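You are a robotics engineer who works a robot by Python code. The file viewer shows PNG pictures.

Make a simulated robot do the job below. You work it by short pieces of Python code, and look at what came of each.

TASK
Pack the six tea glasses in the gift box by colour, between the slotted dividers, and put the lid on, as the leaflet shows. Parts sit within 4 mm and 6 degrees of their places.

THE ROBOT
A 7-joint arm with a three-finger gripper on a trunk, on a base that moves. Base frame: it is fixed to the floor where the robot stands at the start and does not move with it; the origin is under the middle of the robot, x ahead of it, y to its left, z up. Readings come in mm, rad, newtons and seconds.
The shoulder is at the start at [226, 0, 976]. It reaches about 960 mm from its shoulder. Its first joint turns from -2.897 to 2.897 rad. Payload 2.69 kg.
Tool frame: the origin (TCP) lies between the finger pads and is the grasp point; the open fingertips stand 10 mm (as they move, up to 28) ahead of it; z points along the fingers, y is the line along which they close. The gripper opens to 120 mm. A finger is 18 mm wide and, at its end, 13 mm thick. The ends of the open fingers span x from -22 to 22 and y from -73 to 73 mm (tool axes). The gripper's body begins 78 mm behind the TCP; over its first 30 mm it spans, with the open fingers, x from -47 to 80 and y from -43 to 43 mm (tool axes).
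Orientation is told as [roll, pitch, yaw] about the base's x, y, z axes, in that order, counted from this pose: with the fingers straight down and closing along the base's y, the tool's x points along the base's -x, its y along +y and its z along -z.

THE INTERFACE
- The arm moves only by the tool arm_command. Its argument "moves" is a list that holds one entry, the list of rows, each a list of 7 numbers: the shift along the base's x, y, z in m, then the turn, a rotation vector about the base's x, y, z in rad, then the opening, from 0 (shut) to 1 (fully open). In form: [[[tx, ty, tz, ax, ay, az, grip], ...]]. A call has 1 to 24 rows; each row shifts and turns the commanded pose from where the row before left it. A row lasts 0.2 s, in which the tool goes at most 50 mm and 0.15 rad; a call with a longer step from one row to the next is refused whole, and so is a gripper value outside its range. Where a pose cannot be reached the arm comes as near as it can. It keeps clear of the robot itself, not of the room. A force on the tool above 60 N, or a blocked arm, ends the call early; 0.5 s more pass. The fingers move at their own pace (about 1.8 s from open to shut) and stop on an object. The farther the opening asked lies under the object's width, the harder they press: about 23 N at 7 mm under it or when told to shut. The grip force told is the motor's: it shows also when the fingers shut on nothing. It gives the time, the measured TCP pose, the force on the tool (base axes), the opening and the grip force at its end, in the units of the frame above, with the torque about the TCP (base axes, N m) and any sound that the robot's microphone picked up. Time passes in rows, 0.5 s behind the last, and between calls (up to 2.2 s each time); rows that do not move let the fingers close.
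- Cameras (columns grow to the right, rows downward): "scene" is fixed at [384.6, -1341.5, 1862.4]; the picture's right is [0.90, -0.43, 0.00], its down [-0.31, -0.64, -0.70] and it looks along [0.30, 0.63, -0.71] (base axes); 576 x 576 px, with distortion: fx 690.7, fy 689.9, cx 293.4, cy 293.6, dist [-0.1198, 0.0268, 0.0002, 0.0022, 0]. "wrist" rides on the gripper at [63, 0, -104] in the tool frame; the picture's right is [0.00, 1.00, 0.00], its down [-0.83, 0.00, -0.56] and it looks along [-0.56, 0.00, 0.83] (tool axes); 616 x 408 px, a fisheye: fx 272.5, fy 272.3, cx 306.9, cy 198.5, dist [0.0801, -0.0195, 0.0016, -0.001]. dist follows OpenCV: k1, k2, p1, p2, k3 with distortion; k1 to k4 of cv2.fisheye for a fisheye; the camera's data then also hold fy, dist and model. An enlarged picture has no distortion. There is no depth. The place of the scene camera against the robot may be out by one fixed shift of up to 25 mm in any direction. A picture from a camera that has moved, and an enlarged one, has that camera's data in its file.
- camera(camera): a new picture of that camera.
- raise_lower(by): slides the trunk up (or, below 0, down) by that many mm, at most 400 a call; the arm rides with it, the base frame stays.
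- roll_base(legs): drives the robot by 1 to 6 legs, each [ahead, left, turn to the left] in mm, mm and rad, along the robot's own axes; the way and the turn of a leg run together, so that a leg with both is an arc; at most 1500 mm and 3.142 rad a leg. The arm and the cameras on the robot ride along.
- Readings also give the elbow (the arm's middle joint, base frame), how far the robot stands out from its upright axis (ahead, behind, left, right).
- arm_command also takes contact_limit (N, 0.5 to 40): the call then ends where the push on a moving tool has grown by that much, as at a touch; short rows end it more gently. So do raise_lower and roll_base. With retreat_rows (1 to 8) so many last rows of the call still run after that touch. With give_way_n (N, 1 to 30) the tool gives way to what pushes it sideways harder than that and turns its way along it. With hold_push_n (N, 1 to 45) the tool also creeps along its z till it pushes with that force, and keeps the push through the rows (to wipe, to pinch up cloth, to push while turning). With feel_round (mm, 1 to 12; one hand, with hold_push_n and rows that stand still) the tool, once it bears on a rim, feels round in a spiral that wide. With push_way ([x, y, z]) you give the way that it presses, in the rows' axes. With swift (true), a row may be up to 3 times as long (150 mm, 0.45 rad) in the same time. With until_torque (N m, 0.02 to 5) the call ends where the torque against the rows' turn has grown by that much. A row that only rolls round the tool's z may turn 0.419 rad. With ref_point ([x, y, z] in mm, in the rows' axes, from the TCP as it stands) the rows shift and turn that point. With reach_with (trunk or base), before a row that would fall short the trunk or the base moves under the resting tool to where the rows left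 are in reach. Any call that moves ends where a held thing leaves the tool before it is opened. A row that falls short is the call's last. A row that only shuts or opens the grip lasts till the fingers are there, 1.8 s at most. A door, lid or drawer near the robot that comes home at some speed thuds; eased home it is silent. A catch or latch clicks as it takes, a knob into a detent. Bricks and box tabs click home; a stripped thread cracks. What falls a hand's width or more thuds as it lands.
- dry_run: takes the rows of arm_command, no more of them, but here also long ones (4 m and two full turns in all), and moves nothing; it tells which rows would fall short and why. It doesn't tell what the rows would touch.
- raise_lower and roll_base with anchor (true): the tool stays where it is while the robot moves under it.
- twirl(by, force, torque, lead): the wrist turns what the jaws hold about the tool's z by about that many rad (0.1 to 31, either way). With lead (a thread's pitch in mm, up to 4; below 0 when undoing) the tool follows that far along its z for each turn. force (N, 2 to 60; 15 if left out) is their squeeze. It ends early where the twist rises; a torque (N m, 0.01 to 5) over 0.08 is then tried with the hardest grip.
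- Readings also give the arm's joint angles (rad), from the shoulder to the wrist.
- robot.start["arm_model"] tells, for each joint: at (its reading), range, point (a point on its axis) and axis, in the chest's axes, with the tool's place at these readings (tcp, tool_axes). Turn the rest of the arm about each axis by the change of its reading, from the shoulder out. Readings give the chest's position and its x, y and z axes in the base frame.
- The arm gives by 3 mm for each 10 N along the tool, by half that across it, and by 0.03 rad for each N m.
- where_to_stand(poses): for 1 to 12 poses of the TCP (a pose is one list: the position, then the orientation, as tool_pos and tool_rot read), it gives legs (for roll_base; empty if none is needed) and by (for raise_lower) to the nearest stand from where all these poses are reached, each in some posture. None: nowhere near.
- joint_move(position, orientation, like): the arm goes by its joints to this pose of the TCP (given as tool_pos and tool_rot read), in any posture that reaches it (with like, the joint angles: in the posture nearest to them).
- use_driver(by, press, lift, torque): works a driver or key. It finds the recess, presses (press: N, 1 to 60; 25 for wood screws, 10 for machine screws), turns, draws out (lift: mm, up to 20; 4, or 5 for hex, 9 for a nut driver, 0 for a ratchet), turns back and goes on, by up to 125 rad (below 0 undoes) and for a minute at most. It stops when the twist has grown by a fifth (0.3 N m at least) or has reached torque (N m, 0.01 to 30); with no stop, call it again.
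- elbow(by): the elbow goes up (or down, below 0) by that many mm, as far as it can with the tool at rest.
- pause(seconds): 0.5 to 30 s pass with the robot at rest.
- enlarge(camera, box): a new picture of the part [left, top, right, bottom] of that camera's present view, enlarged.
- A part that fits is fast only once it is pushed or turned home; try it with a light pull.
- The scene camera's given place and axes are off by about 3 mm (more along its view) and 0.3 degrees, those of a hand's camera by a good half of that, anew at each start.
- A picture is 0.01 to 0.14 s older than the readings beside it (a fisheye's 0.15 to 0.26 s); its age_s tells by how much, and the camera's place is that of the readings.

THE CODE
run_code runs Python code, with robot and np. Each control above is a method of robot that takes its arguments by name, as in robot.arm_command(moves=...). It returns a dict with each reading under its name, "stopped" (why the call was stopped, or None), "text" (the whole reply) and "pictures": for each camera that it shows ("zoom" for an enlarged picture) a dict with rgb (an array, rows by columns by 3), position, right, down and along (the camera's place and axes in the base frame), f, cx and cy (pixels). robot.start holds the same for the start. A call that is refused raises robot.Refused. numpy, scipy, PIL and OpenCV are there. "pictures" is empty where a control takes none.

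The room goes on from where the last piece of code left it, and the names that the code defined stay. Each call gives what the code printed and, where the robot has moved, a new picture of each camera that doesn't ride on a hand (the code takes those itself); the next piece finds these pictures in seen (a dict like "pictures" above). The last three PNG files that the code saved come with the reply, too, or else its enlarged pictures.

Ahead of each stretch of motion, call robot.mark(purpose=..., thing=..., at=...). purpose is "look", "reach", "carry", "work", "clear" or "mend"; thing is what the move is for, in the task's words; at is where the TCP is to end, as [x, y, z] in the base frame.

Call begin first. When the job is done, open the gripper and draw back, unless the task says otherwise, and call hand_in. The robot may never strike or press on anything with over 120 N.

Request:
begin()

```text
The code runs in /workdir/runs/start0.
time: 0.0
tool_pos: [572.0, 48.3, 1081.8]
tool_rot: [0.0, 0.002, 0.001]
ft_force: [0.7, -0.4, 0.2]
torque: [0.04, -0.02, 0.0]
grip_width: 120.1
finger_force: 0.0
joint angles: [0.934, 1.997, -0.902, 1.854, -0.911, 2.011, -1.92]
elbow: [436.2, -239.6, 1143.6]
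trunk travel left (down, up): [-553.0, 61.0]
robot x, y, heading: [-3.2, -0.8, 0.002]
stands out: [619.0, 306.0, 306.0, 309.0]
chest position: [126.0, 0.5, 975.3]
chest axes: [[1.0, 0.0, 0.0], [0.0, 1.0, 0.0], [0.0, 0.0, 1.0]]
at 0 s; pictures: scene
```

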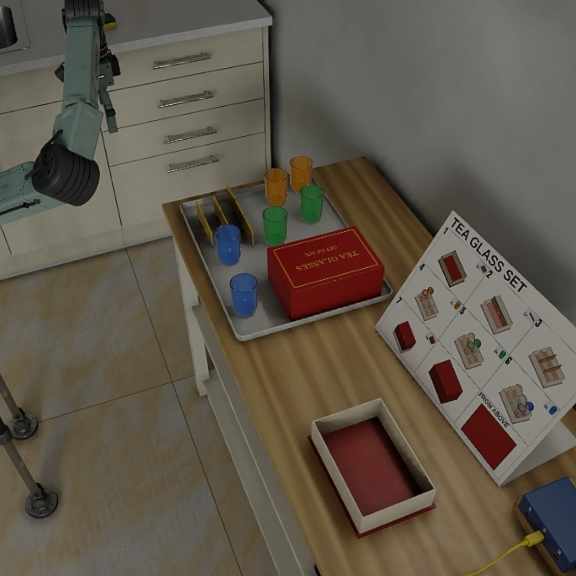

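```python
from PIL import Image
import json
print({k:(v if k not in('pictures',) else None) for k,v in robot.start.items()})
def save(p,name):
    Image.fromarray(np.asarray(p['rgb']).astype(np.uint8)).save(name)
r=robot.enlarge(camera='scene',box=[370,200,576,490]); save(r['pictures']['zoom'],'leaf.png'); print(r['text'])
r=robot.enlarge(camera='scene',box=[170,140,400,350]); save(r['pictures']['zoom'],'tray.png'); print(r['text'])
r=robot.camera(camera='wrist'); save(r['pictures']['wrist'],'w.png'); print({k:v for k,v in r['pictures']['wrist'].items() if k!='rgb'})
```

```text
{'stopped': None, 'text': 'time: 0.0\ntool_pos: [572.0, 48.3, 1081.8]\ntool_rot: [0.0, 0.002, 0.001]\nft_force: [0.7, -0.4, 0.2]\ntorque: [0.04, -0.02, 0.0]\ngrip_width: 120.1\nfinger_force: 0.0\njoint angles: [0.934, 1.997, -0.902, 1.854, -0.911, 2.011, -1.92]\nelbow: [436.2, -239.6, 1143.6]\ntrunk travel left (down, up): [-553.0, 61.0]\nrobot x, y, heading: [-3.2, -0.8, 0.002]\nstands out: [619.0, 306.0, 306.0, 309.0]\nchest position: [126.0, 0.5, 975.3]\nchest axes: [[1.0, 0.0, 0.0], [0.0, 1.0, 0.0], [0.0, 0.0, 1.0]]', 'time': 0.0, 'tool_pos': [572.0, 48.3, 1081.8], 'tool_rot': [0.0, 0.002, 0.001], 'ft_force': [0.7, -0.4, 0.2], 'torque': [0.04, -0.02, 0.0], 'grip_width': 120.1, 'finger_force': 0.0, 'joint angles': [0.934, 1.997, -0.902, 1.854, -0.911, 2.011, -1.92], 'elbow': [436.2, -239.6, 1143.6], 'trunk travel left (down, up)': [-553.0, 61.0], 'robot x, y, heading': [-3.2, -0.8, 0.002], 'stands out': [619.0, 306.0, 306.0, 309.0], 'chest position': [126.0, 0.5, 975.3], 'chest axes': [[1.0, 0.0, 0.0], [0.0, 1.0, 0.0], [0.0, 0.0, 1.0]], 'pictures': None, 'arm_model': {'at': [0.93393, 1.99735, -0.90286, 1.85406, -0.91089, 2.00992, -1.91899], 'range': [[-2.86234, 2.86234], [-1.15192, 2.16421],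 [-2.56563, 2.56563], [0.03491, 2.56563], [-2.86234, 2.86234], [-2.00713, 2.00713], [-3.00197, 3.00197]], 'point': [[100.0, 0.0, 100.0], [100.0, 0.0, 0.0], [158.5, -79.0, 44.7], [311.8, -239.8, 168.9], [370.4, -159.9, 237.5], [445.9, 48.3, 341.7], [445.9, 48.3, 271.7]], 'axis': [[0.0, 0.0, -1.0], [-0.804, -0.5946, 0.0], [0.5413, -0.7319, 0.4138], [-0.6912, -0.1071, 0.7147], [0.3085, 0.8506, 0.4258], [-0.9401, 0.341, -0.0003], [0.0005, 0.0005, -1.0]], 'slides': [False, False, False, False, False, False, False], 'tcp': [446.0, 48.4, 106.3], 'tool_axes': [[-1.0, -0.0002, -0.0005], [-0.0002, 1.0, 0.0005], [0.0005, 0.0005, -1.0]]}}
1.93 times; it has an f, cx and cy of its own
2.48 times; it has an f, cx and cy of its own
{'position': array([ 509.2,   47.7, 1186. ]), 'right': array([-5.9e-03,  1.0e+00,  7.0e-04]), 'down': array([0.8313, 0.0045, 0.5559]), 'along': array([ 0.5559,  0.0039, -0.8313]), 'f': 272.5, 'cx': 306.9, 'cy': 198.5, 'fy': 272.3, 'dist': array([ 0.0801, -0.0195,  0.0016, -0.001 ]), 'model': 'fisheye', 'age_s': 0.236}
at 0 s; pictures: leaf.png, tray.png, w.png
```

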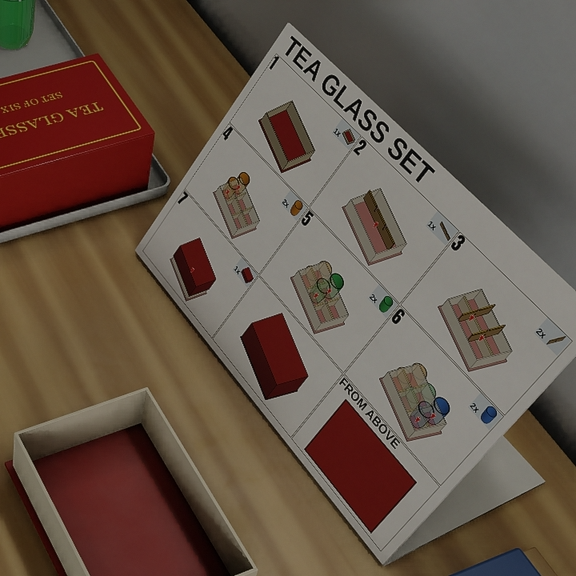

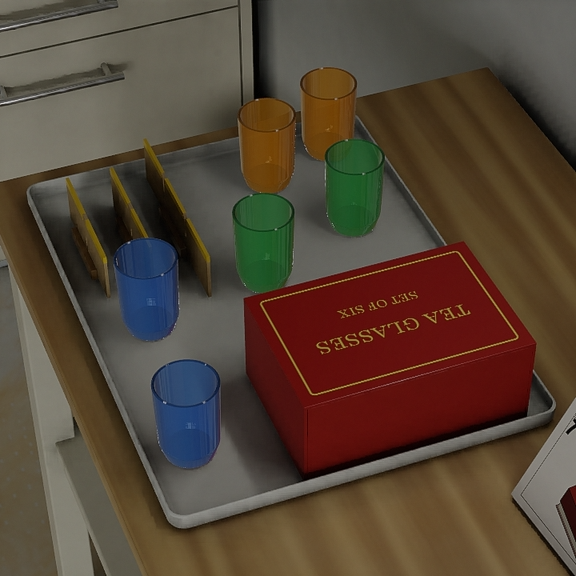

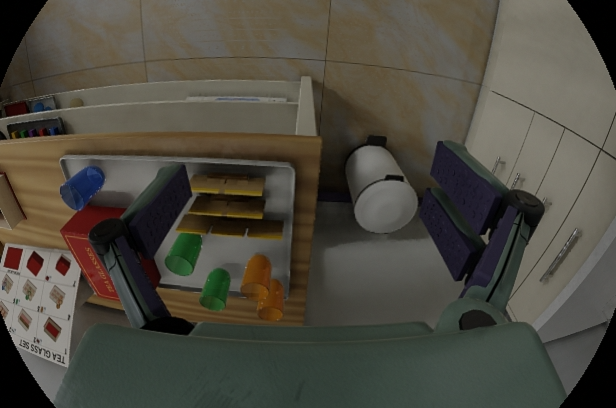

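```python
def zoom(cam,box,name):
    r=robot.enlarge(camera=cam,box=box); p=r['pictures']['zoom']; save(p,name); return p
def mont(ps,name,cols=2):
    ims=[np.asarray(p['rgb'] if isinstance(p,dict) else p).astype(np.uint8) for p in ps]
    h=max(i.shape[0] for i in ims); w=max(i.shape[1] for i in ims)
    rows=(len(ims)+cols-1)//cols
    M=np.zeros((rows*h,cols*w,3),np.uint8)
    for k,i in enumerate(ims):
        M[(k//cols)*h:(k//cols)*h+i.shape[0],(k%cols)*w:(k%cols)*w+i.shape[1]]=i
    Image.fromarray(M).save(name)
def Z(cam,box):
    return robot.enlarge(camera=cam,box=box)['pictures']['zoom']
a=[Z('scene',b) for b in ([425,230,505,310],[470,280,550,360],[516,325,576,405],[400,265,480,345])]
mont(a,'l1.png')
a=[Z('scene',b) for b in ([440,310,520,390],[488,365,568,445],[375,300,455,380],[420,350,540,470])]
mont(a,'l2.png')
print({k:v for k,v in a[0].items() if k!='rgb'})
```

```text
{'position': array([  384.6, -1341.5,  1862.4]), 'right': array([ 0.901 , -0.4338,  0.    ]), 'down': array([-0.3093, -0.6426, -0.701 ]), 'along': array([ 0.3041,  0.6316, -0.7132]), 'f': 4834.9, 'cx': -1030.7, 'cy': -112.3, 'age_s': 0.041}
at 0 s; pictures: l1.png, l2.png
```

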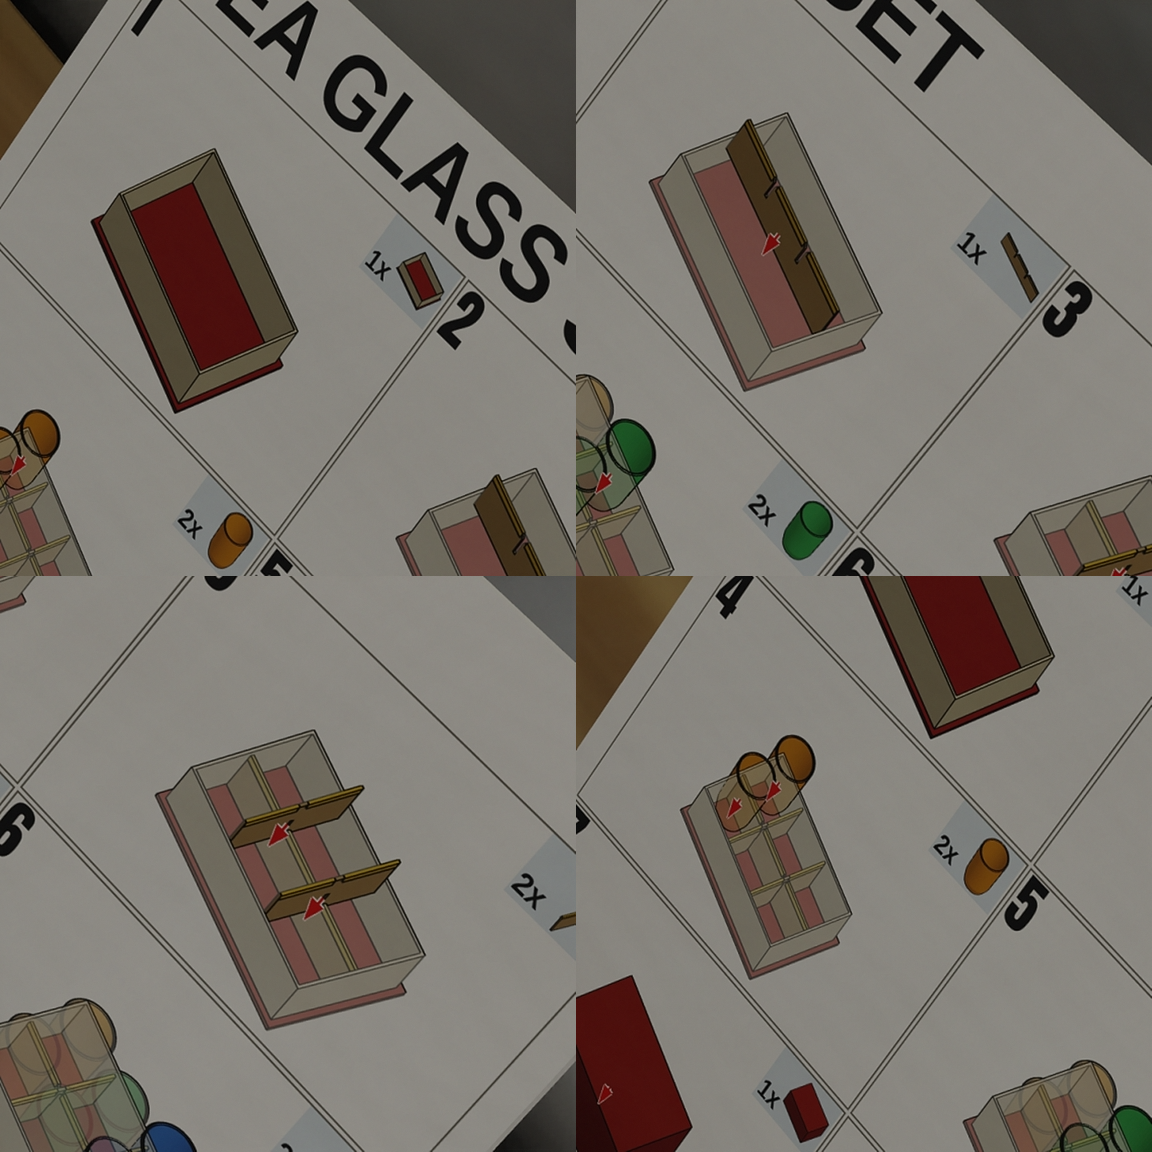

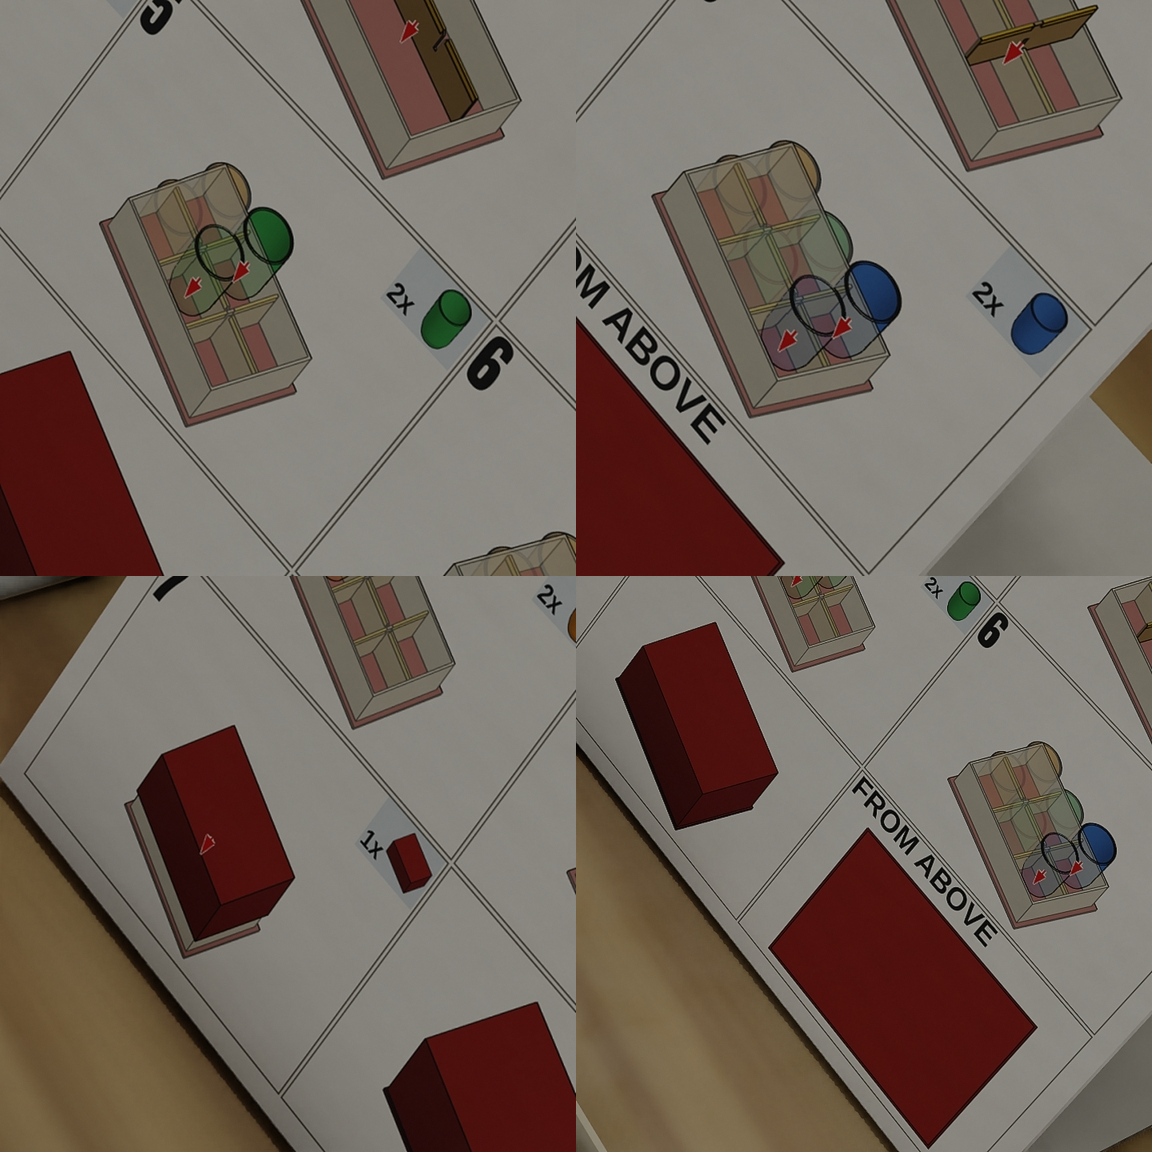

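```python
zd=Z('scene',[185,180,265,260]); zb=Z('scene',[295,390,445,540]); zl=Z('scene',[260,210,400,350]); zg=Z('scene',[240,150,340,250])
mont([zd,zb,zl,zg],'m1.png')
wd=Z('wrist',[160,150,310,260]); wg=Z('wrist',[140,210,310,330]); wl=Z('wrist',[30,150,200,320]); wb=Z('wrist',[0,130,100,260])
mont([wd,wg,wl,wb],'m2.png')
for p in (wd,wg,wl,wb): print(p['rgb'].shape,{k:v for k,v in p.items() if k!='rgb'})
```

```text
(616, 616, 3) {'position': array([ 509.2,   47.7, 1186. ]), 'right': array([-5.9e-03,  1.0e+00,  7.0e-04]), 'down': array([0.8313, 0.0045, 0.5559]), 'along': array([ 0.5559,  0.0039, -0.8313]), 'f': 1020.6, 'cx': 604.0, 'cy': 280.5, 'age_s': 0.236}
(616, 616, 3) {'position': array([ 509.2,   47.7, 1186. ]), 'right': array([-5.9e-03,  1.0e+00,  7.0e-04]), 'down': array([0.8313, 0.0045, 0.5559]), 'along': array([ 0.5559,  0.0039, -0.8313]), 'f': 827.6, 'cx': 605.8, 'cy': 51.4, 'age_s': 0.236}
(616, 616, 3) {'position': array([ 509.2,   47.7, 1186. ]), 'right': array([-5.9e-03,  1.0e+00,  7.0e-04]), 'down': array([0.8313, 0.0045, 0.5559]), 'along': array([ 0.5559,  0.0039, -0.8313]), 'f': 532.1, 'cx': 834.3, 'cy': 192.3, 'age_s': 0.236}
(616, 616, 3) {'position': array([ 509.2,   47.7, 1186. ]), 'right': array([-5.9e-03,  1.0e+00,  7.0e-04]), 'down': array([0.8313, 0.0045, 0.5559]), 'along': array([ 0.5559,  0.0039, -0.8313]), 'f': 661.0, 'cx': 1209.4, 'cy': 322.5, 'age_s': 0.236}
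at 0 s; pictures: m1.png, m2.png
```

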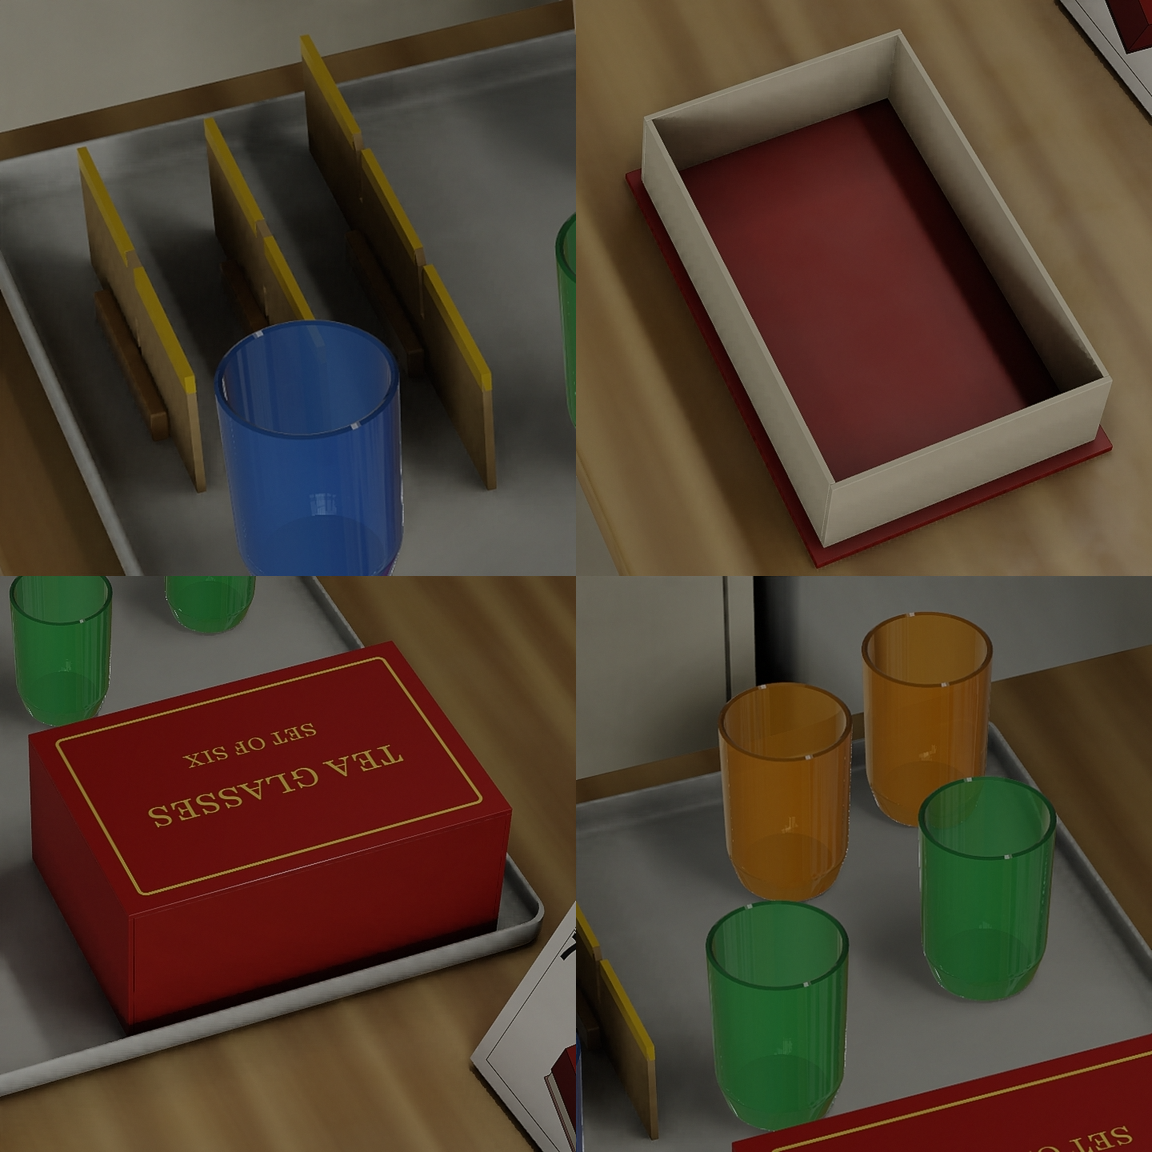

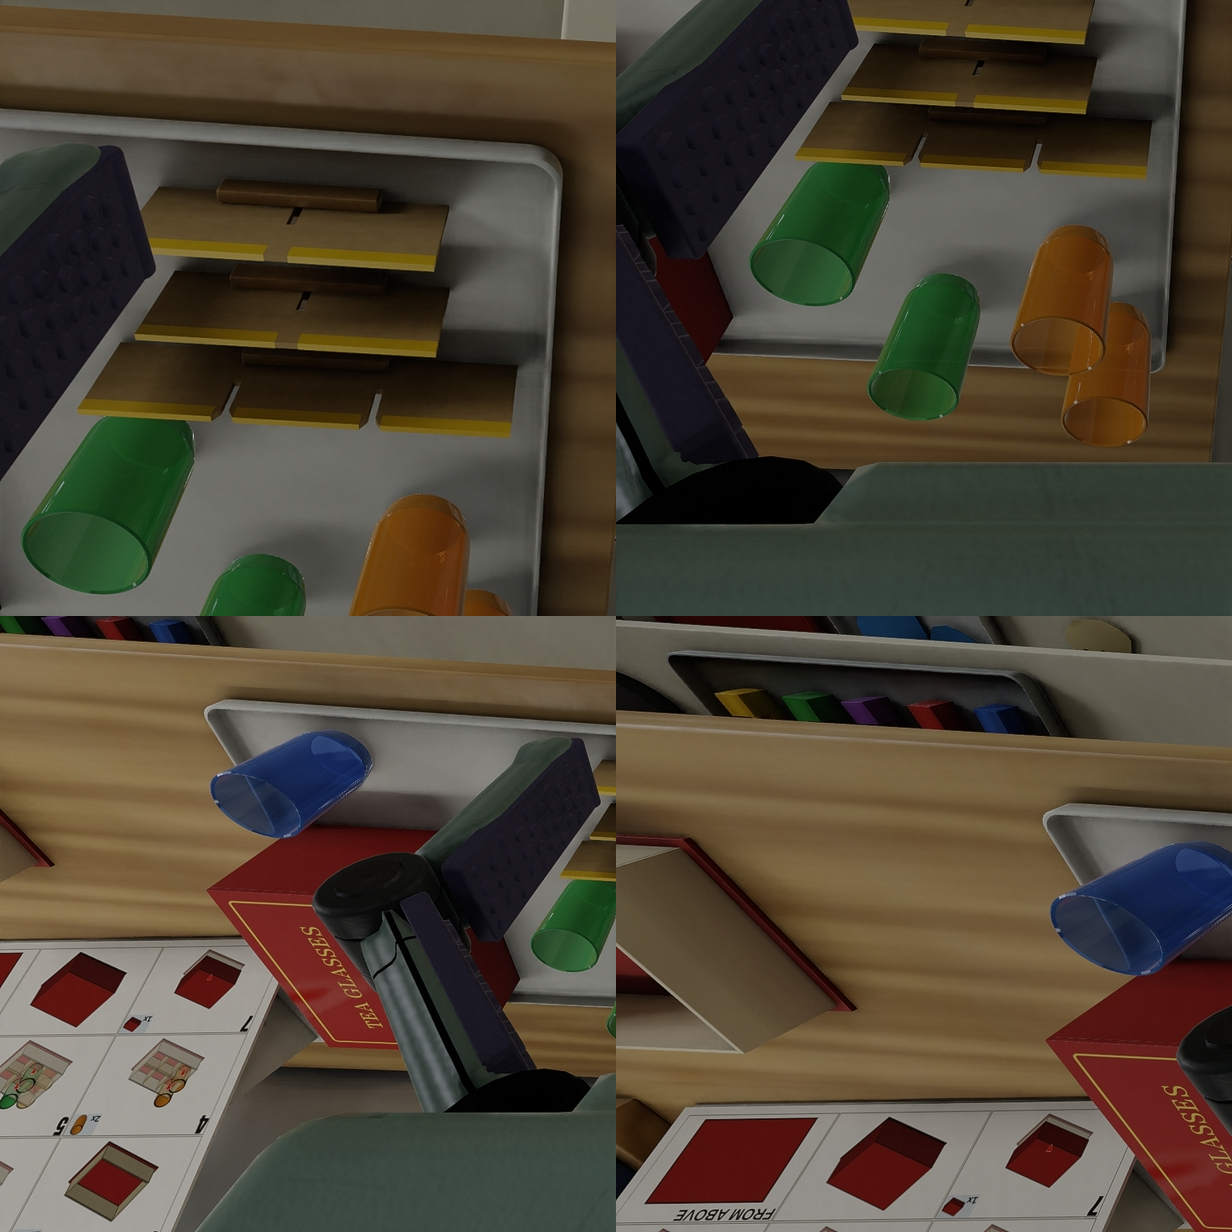

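```python
import cv2
from scipy.optimize import least_squares
from scipy.spatial.transform import Rotation as Rot
def axes(p):
    R=np.array([p['right'],p['down'],p['along']],float)
    U,_,V=np.linalg.svd(R); return U@V
def ray(p,uv):
    uv=np.array(uv,float)
    if 'dist' in p and p['dist'] is not None:
        K=np.array([[p['f'],0,p['cx']],[0,p.get('fy',p['f']),p['cy']],[0,0,1]])
        if p.get('model')=='fisheye':
            n=cv2.fisheye.undistortPoints(uv.reshape(1,1,2),K,np.array(p['dist'],float)).ravel()
        else: n=cv2.undistortPoints(uv.reshape(1,1,2),K,np.array(p['dist'],float)).ravel()
    else: n=np.array([(uv[0]-p['cx'])/p['f'],(uv[1]-p['cy'])/p['f']])
    d=axes(p).T@np.array([n[0],n[1],1]); return np.array(p['position'],float),d/np.linalg.norm(d)
def proj(p,X):
    X=np.atleast_2d(np.array(X,float)); c=(X-np.array(p['position'],float))@axes(p).T
    if 'dist' in p and p['dist'] is not None:
        K=np.array([[p['f'],0,p['cx']],[0,p.get('fy',p['f']),p['cy']],[0,0,1]])
        if p.get('model')=='fisheye':
            return cv2.fisheye.projectPoints(c.reshape(-1,1,3),np.zeros(3),np.zeros(3),K,np.array(p['dist'],float))[0].reshape(-1,2)
        return cv2.projectPoints(c.reshape(-1,1,3),np.zeros(3),np.zeros(3),K,np.array(p['dist'],float))[0].reshape(-1,2)
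    return np.c_[p['f']*c[:,0]/c[:,2]+p['cx'],p['f']*c[:,1]/c[:,2]+p['cy']]
def tri(*obs):
    A=np.zeros((3,3));b=np.zeros(3);rs=[]
    for p,uv in obs:
        o,d=ray(p,uv);M=np.eye(3)-np.outer(d,d);A+=M;b+=M@o;rs.append((o,M))
    X=np.linalg.solve(A,b); return X.round(1),[round(float(np.linalg.norm(M@(X-o))),1) for o,M in rs]
def onz(p,uv,z):
    o,d=ray(p,uv); return (o+d*(z-o[2])/d[2])
np.set_printoptions(suppress=True,precision=3,linewidth=150)
print('A far',tri((zd,(83,149)),(wd,(434,269))))
print('B far',tri((zd,(210,119)),(wd,(435,356))))
print('L far',tri((zd,(305,37)),(wd,(511,435))))
print('L near',tri((zd,(486,375)),(wd,(79,412))))
print('L near bot',tri((zd,(488,489)),(wd,(121,343))))
print('G1 rim',tri((zg,(777-576,944-576)),(wg,(802-616,271))))
print('G2 rim',tri((zg,(987-576,817-576)),(wg,(913-616,393))))
print('O1 rim',tri((zg,(785-576,720-576)),(wg,(1058-616,345))))
print('O2 rim',tri((zg,(927-576,649-576)),(wg,(1104-616,421))))
print('lid corner',tri((zl,(131,914-576)),(wl,(208,890-616))))
print('box corner top',tri((zb,(899-576,31)),(wb,(745-616,1052-616))))
print('box base corner',tri((zb,(626-576,175)),(wb,(690-616,839-616))))
start_pics=dict(zd=zd,zb=zb,zl=zl,zg=zg,wd=wd,wg=wg,wl=wl,wb=wb)
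```

```text
A far (array([752.6, -23.9, 816.8]), [1.8, 1.8])
B far (array([798.6, -27.4, 817.6]), [0.9, 0.9])
L far (array([847.2,   4.9, 816. ]), [0.1, 0.1])
L near (array([ 829.6, -197.2,  821.1]), [0.5, 0.5])
L near bot (array([ 827.8, -196.5,  771. ]), [1.2, 1.2])
G1 rim (array([ 887.8, -196.1,  854. ]), [0.2, 0.2])
G2 rim (array([1004.6, -155. ,  853.4]), [1.4, 1.4])
O1 rim (array([957.3, -53.9, 851.5]), [0.8, 0.8])
O2 rim (array([1037.6,  -30.9,  851.5]), [2.2, 2.2])
lid corner (array([ 806.7, -455.1,  866.3]), [1.5, 1.5])
box corner top (array([ 851.2, -738.7,  830.5]), [0.3, 0.3])
box base corner (array([ 709.1, -722.8,  774.8]), [1.8, 1.8])
at 0 s; pictures: none, as the robot has not moved
```

```python
def quad(p,uvs,z):
    P=np.array([onz(p,u,z) for u in uvs]); print(P.round(1)); 
    for i in range(len(P)):
        d=P[(i+1)%len(P)]-P[i]; print('  side',round(np.linalg.norm(d),1),'ang',round(np.degrees(np.arctan2(d[1],d[0])),2))
    print('  centre',P.mean(0).round(1)); return P
print('lid');quad(zl,[(30,159),(390,65),(511,233),(131,338)],866)
print('box');quad(zb,[(68,118),(323,30),(535,379),(257,484)],828)
print('base');quad(zb,[(50,174),(536,445),(242,564)],774)
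print('glass');quad(zg,[(706-576,944-576),(848-576,944-576)],853)
print('short');quad(zd,[(83,149),(189,378)],819)
a=[Z('scene',b) for b in ([260,240,310,290],[270,280,320,330],[350,255,400,305],[330,215,380,265])]
mont(a,'l1.png')
a=[Z('scene',b) for b in ([0,0,200,200],[0,300,280,576],[430,430,576,576],[210,210,300,330])]
mont(a,'l2.png')
```

```text
lid
[[ 817.8 -311.1  866. ]
 [1026.7 -326.1  866. ]
 [1017.  -470.2  866. ]
 [ 808.4 -453.9  866. ]]
  side 209.5 ang -4.13
  side 144.4 ang -93.84
  side 209.3 ang 175.53
  side 143.1 ang 86.25
  centre [ 917.5 -390.3  866. ]
box
[[ 716.9 -728.   828. ]
 [ 853.  -736.6  828. ]
 [ 840.8 -938.9  828. ]
 [ 706.1 -928.4  828. ]]
  side 136.3 ang -3.61
  side 202.6 ang -93.45
  side 135.1 ang 175.56
  side 200.7 ang 86.91
  centre [ 779.2 -833.   828. ]
base
[[ 711.5 -721.4  774. ]
 [ 846.5 -945.5  774. ]
 [ 698.4 -936.4  774. ]]
  side 261.6 ang -58.94
  side 148.3 ang 176.48
  side 215.4 ang 86.52
  centre [ 752.1 -867.8  774. ]
glass
[[ 862.6 -182.2  853. ]
 [ 914.5 -207.2  853. ]]
  side 57.6 ang -25.71
  side 57.6 ang 154.29
  centre [ 888.6 -194.7  853. ]
short
[[ 753.7  -25.2  819. ]
 [ 743.2 -154.   819. ]]
  side 129.3 ang -94.64
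  side 129.3 ang 85.36
  centre [748.5 -89.6 819. ]
at 0 s; pictures: l1.png, l2.png
```

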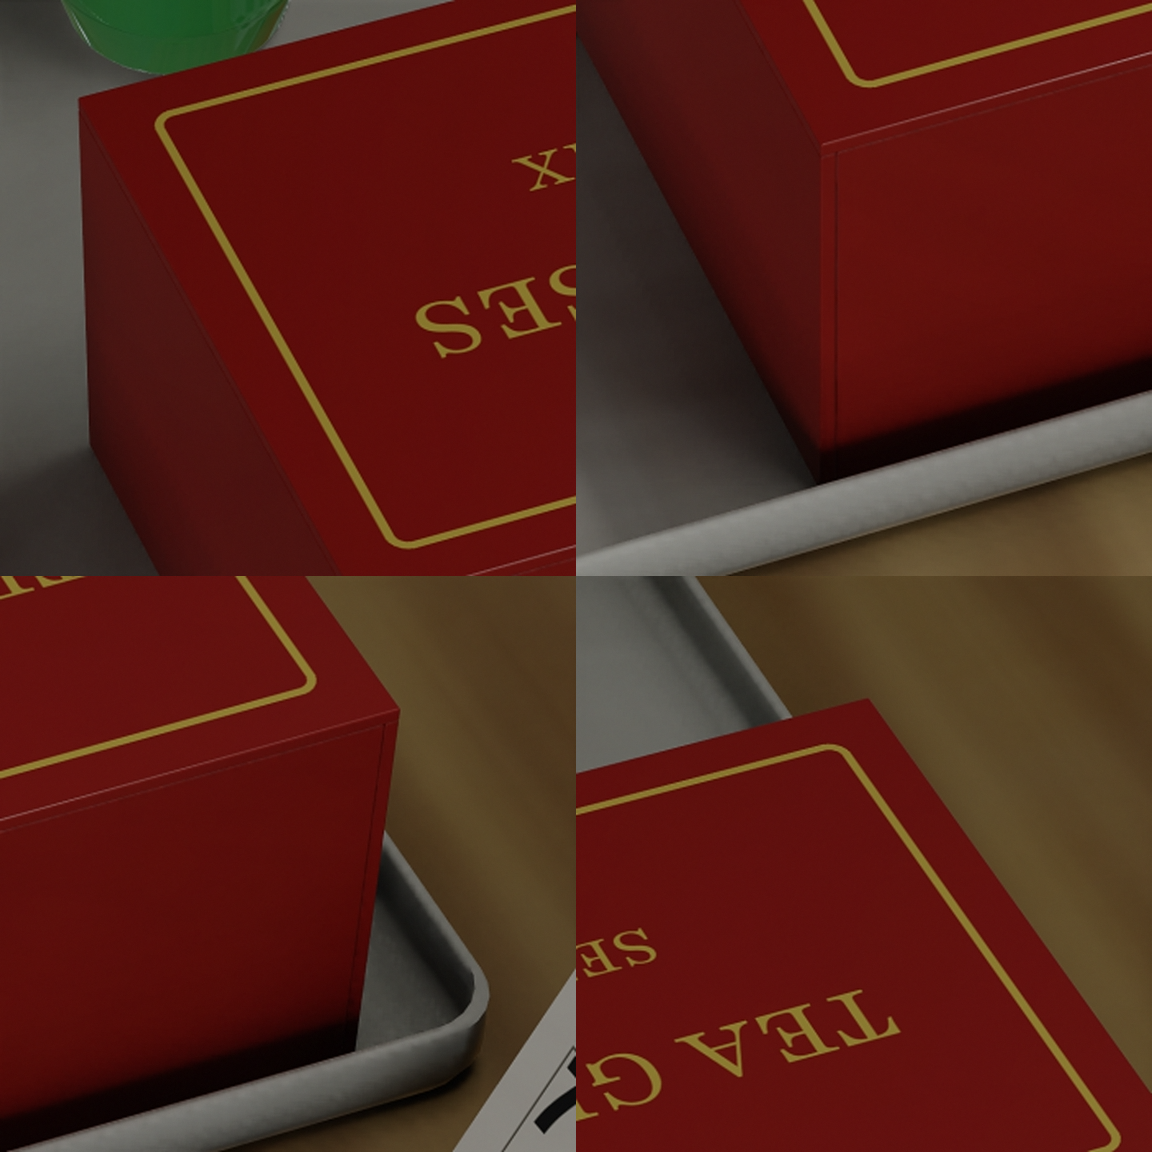

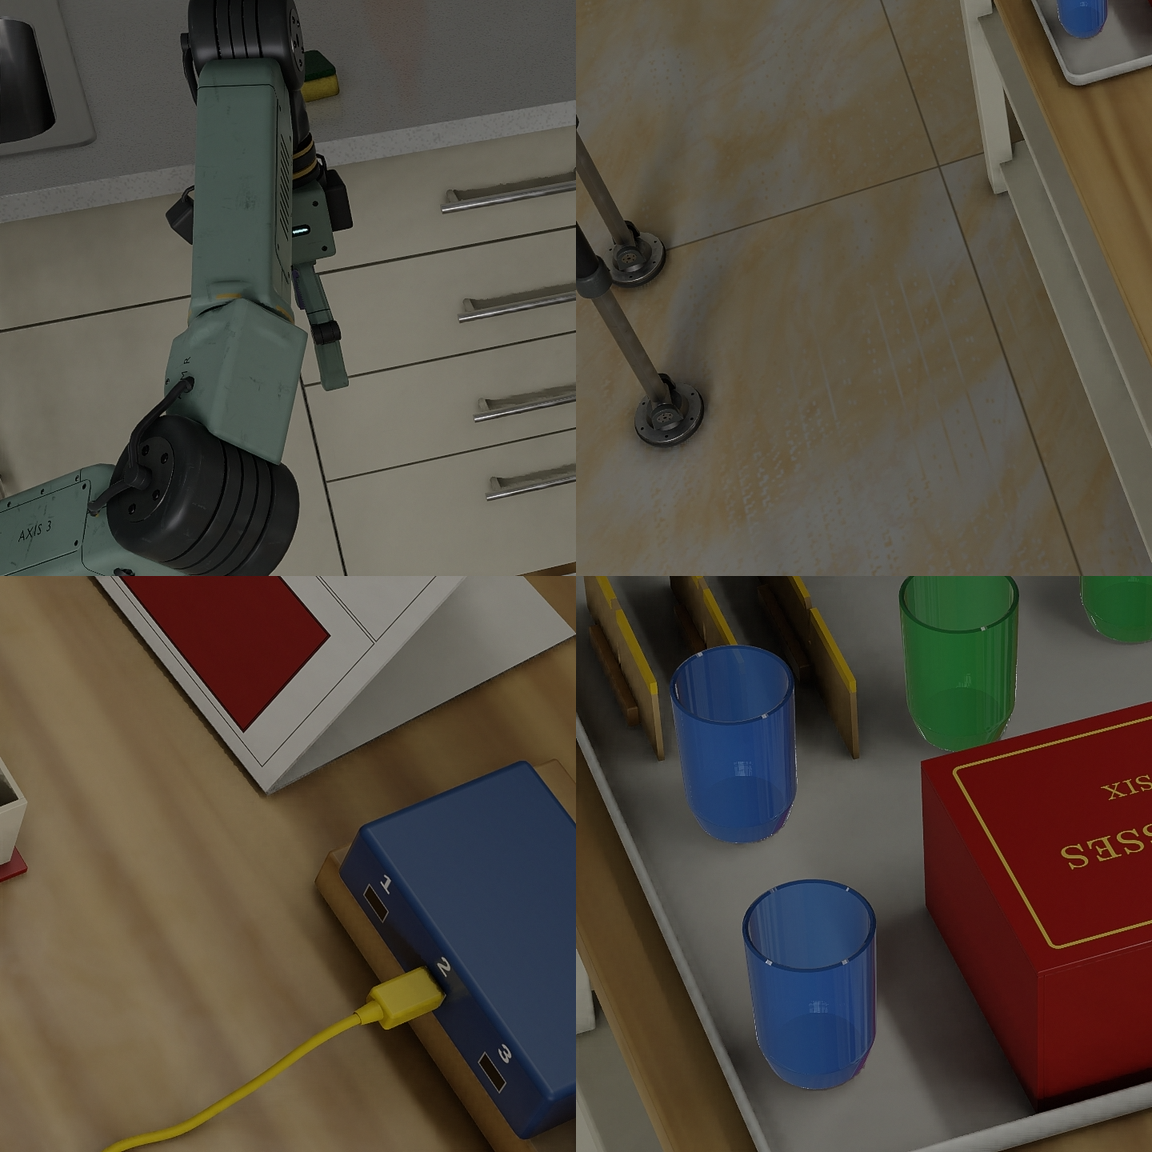

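```python
def cam(c): return robot.camera(camera=c)['pictures'][c]
def at(c,X,half,base=None):
    p=base if base is not None else cam(c)
    u,v=proj(p,X)[0]; H,W=p['rgb'].shape[:2]
    u=min(max(u,half),W-half); v=min(max(v,half),H-half)
    return Z(c,[int(round(u-half)),int(round(v-half)),int(round(u+half)),int(round(v+half))])
S0=cam('scene'); W0=cam('wrist')
w0=[at('wrist',X,32,W0) for X in ([795,-30,805],[790,-160,805])]
s0=[at('scene',X,32,S0) for X in ([800,-20,805],[790,-160,805])]
mont(w0+s0,'l1.png')
yaw=np.radians
poses=[[838,-96,830,0,0,yaw(-94.6)],[748,-90,830,0,0,yaw(-94.6)],[779,-833,830,0,0,yaw(-93.5)],[779,-800,830,0,0,yaw(-3.5)],[779,-866,950,0,0,yaw(-3.5)],
[1037,-31,860,0,0,yaw(-138)],[1037,-31,980,0,0,yaw(-138)],[735,-390,860,0,0,yaw(-138)],[735,-390,990,0,0,yaw(-138)],[810,-900,860,0,0,yaw(-138)],[810,-900,970,0,0,yaw(-138)]]
print(robot.where_to_stand(poses=[[float(x) for x in p] for p in poses])['text'])
print('table edge',onz(S0,(163,205),767),onz(S0,(318,568),767),onz(S0,(365,156),767))
print('leaflet',onz(S0,(376,329),767),onz(S0,(499,486),767))
print('tray',onz(S0,(239,339),781),onz(S0,(393,292),781),onz(S0,(181,203),781))
print([m for m in dir(robot) if not m.startswith('_')])
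```

```text
legs: [[300.0, -225.0, 0.0], [0.0, 0.0, -0.524]]
by: 0.0
table edge [688.448  61.422 767.   ] [ 616.448 -950.966  767.   ] [1264.628   27.046  767.   ]
leaflet [ 963.71  -542.249  767.   ] [ 971.872 -960.07   767.   ]
tray [ 687.367 -453.637  781.   ] [1045.63  -474.535  781.   ] [728.531  30.926 781.   ]
['Refused', 'start']
at 0 s; pictures: scene, l1.png
```

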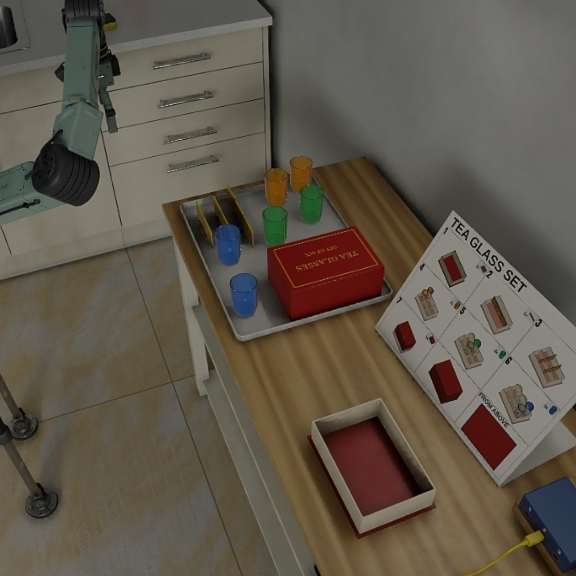

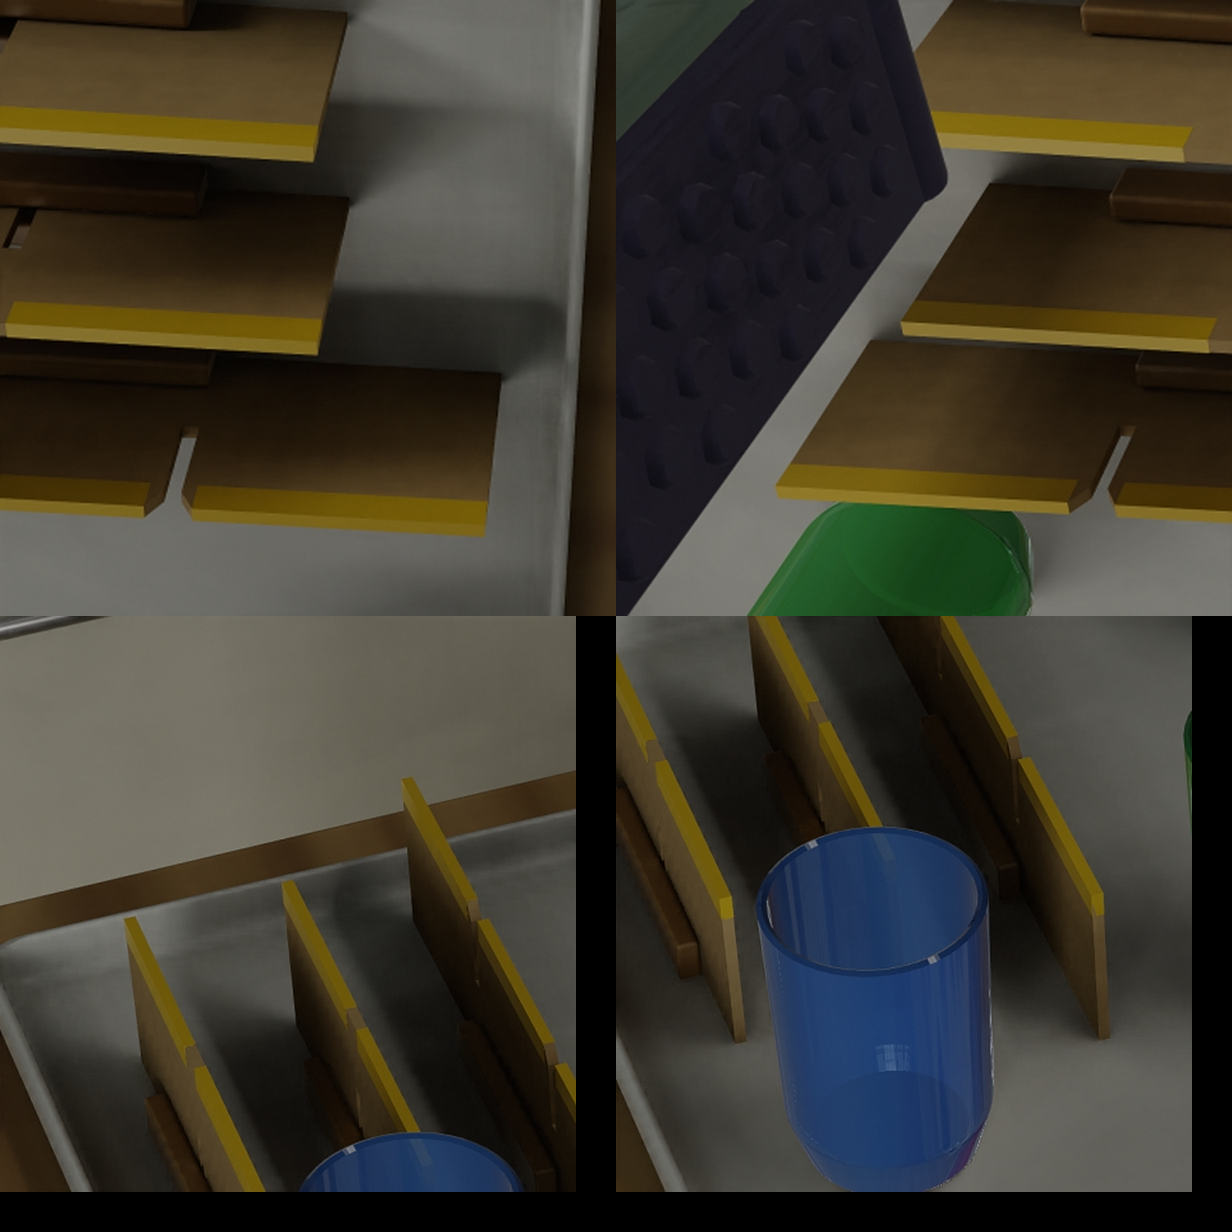

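```python
print('floor seen',onz(S0,(0,575),0),onz(S0,(250,575),0),onz(S0,(40,505),0),onz(S0,(24,428),0))
def mosaic(c,boxes): return [Z(c,b) for b in boxes]
def grid(x0,y0,x1,y1,s,ov=0.25):
    out=[];nx=max(1,int(np.ceil((x1-x0-s)/(s*(1-ov))))+1);ny=max(1,int(np.ceil((y1-y0-s)/(s*(1-ov))))+1)
    for y in np.linspace(y0,y1-s,ny):
        for x in np.linspace(x0,x1-s,nx): out.append([int(x),int(y),int(x)+s,int(y)+s])
    return out
VIEWS={}
VIEWS['s0']=dict(base=S0,z=mosaic('scene',grid(160,140,450,550,96)))
VIEWS['w0']=dict(base=W0,z=mosaic('wrist',grid(0,130,330,330,90)),pos=robot.start['tool_pos'],rot=robot.start['tool_rot'])
print(len(VIEWS['s0']['z']),len(VIEWS['w0']['z']))
robot.mark(purpose='reach',thing='long slotted divider',at=[838,-96,825])
r=robot.roll_base(legs=[[265,-400,0]]); print(r['text']); last=r
W1=cam('wrist'); save(W1,'w.png')
```

```text
floor seen [ -36.232 -328.154    0.   ] [ 601.627 -615.087    0.   ] [ 116.599 -159.574    0.   ] [126.201 136.212   0.   ]
24 15
time: 3.7
tool_pos: [835.9, -352.9, 1080.8]
tool_rot: [0.0, 0.002, 0.001]
ft_force: [0.6, -0.4, -0.6]
torque: [-0.04, 0.01, 0.01]
grip_width: 120.1
finger_force: 0.1
joint angles: [0.934, 1.997, -0.902, 1.854, -0.911, 2.011, -1.92]
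elbow: [701.0, -640.0, 1141.8]
trunk travel left (down, up): [-553.0, 61.0]
robot x, y, heading: [265.3, -403.8, 0.002]
stands out: [619.0, 306.0, 306.0, 308.0]
chest position: [389.5, -400.8, 974.7]
chest axes: [[1.0, -0.0007, 0.0001], [0.0007, 1.0, -0.0003], [-0.0001, 0.0003, 1.0]]
at 4 s; pictures: scene, w.png
```

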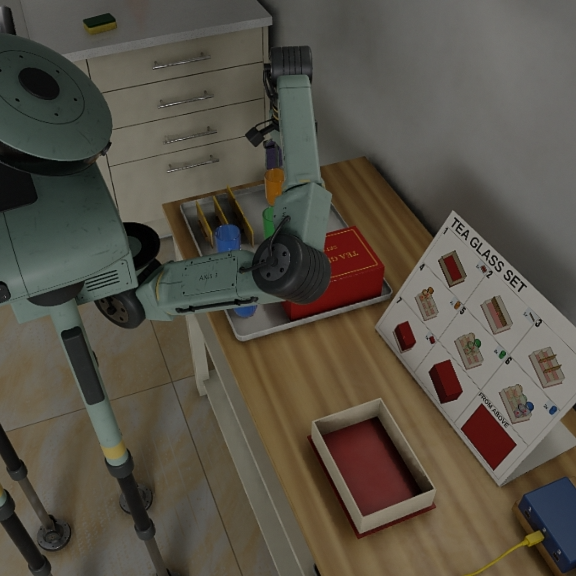

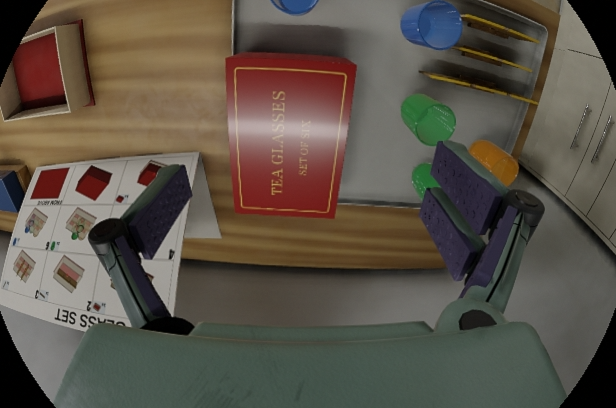

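```python
VIEWS['w1']=dict(base=W1,z=mosaic('wrist',grid(210,0,560,235,96)+grid(0,10,110,130,70)),pos=last['tool_pos'],rot=last['tool_rot'])
w1=[Z('wrist',b) for b in ([205,45,385,225],[0,15,110,125],[400,0,550,150],[0,150,200,350])]
mont(w1,'l1.png')
```

```text
at 4 s; pictures: l1.png
```

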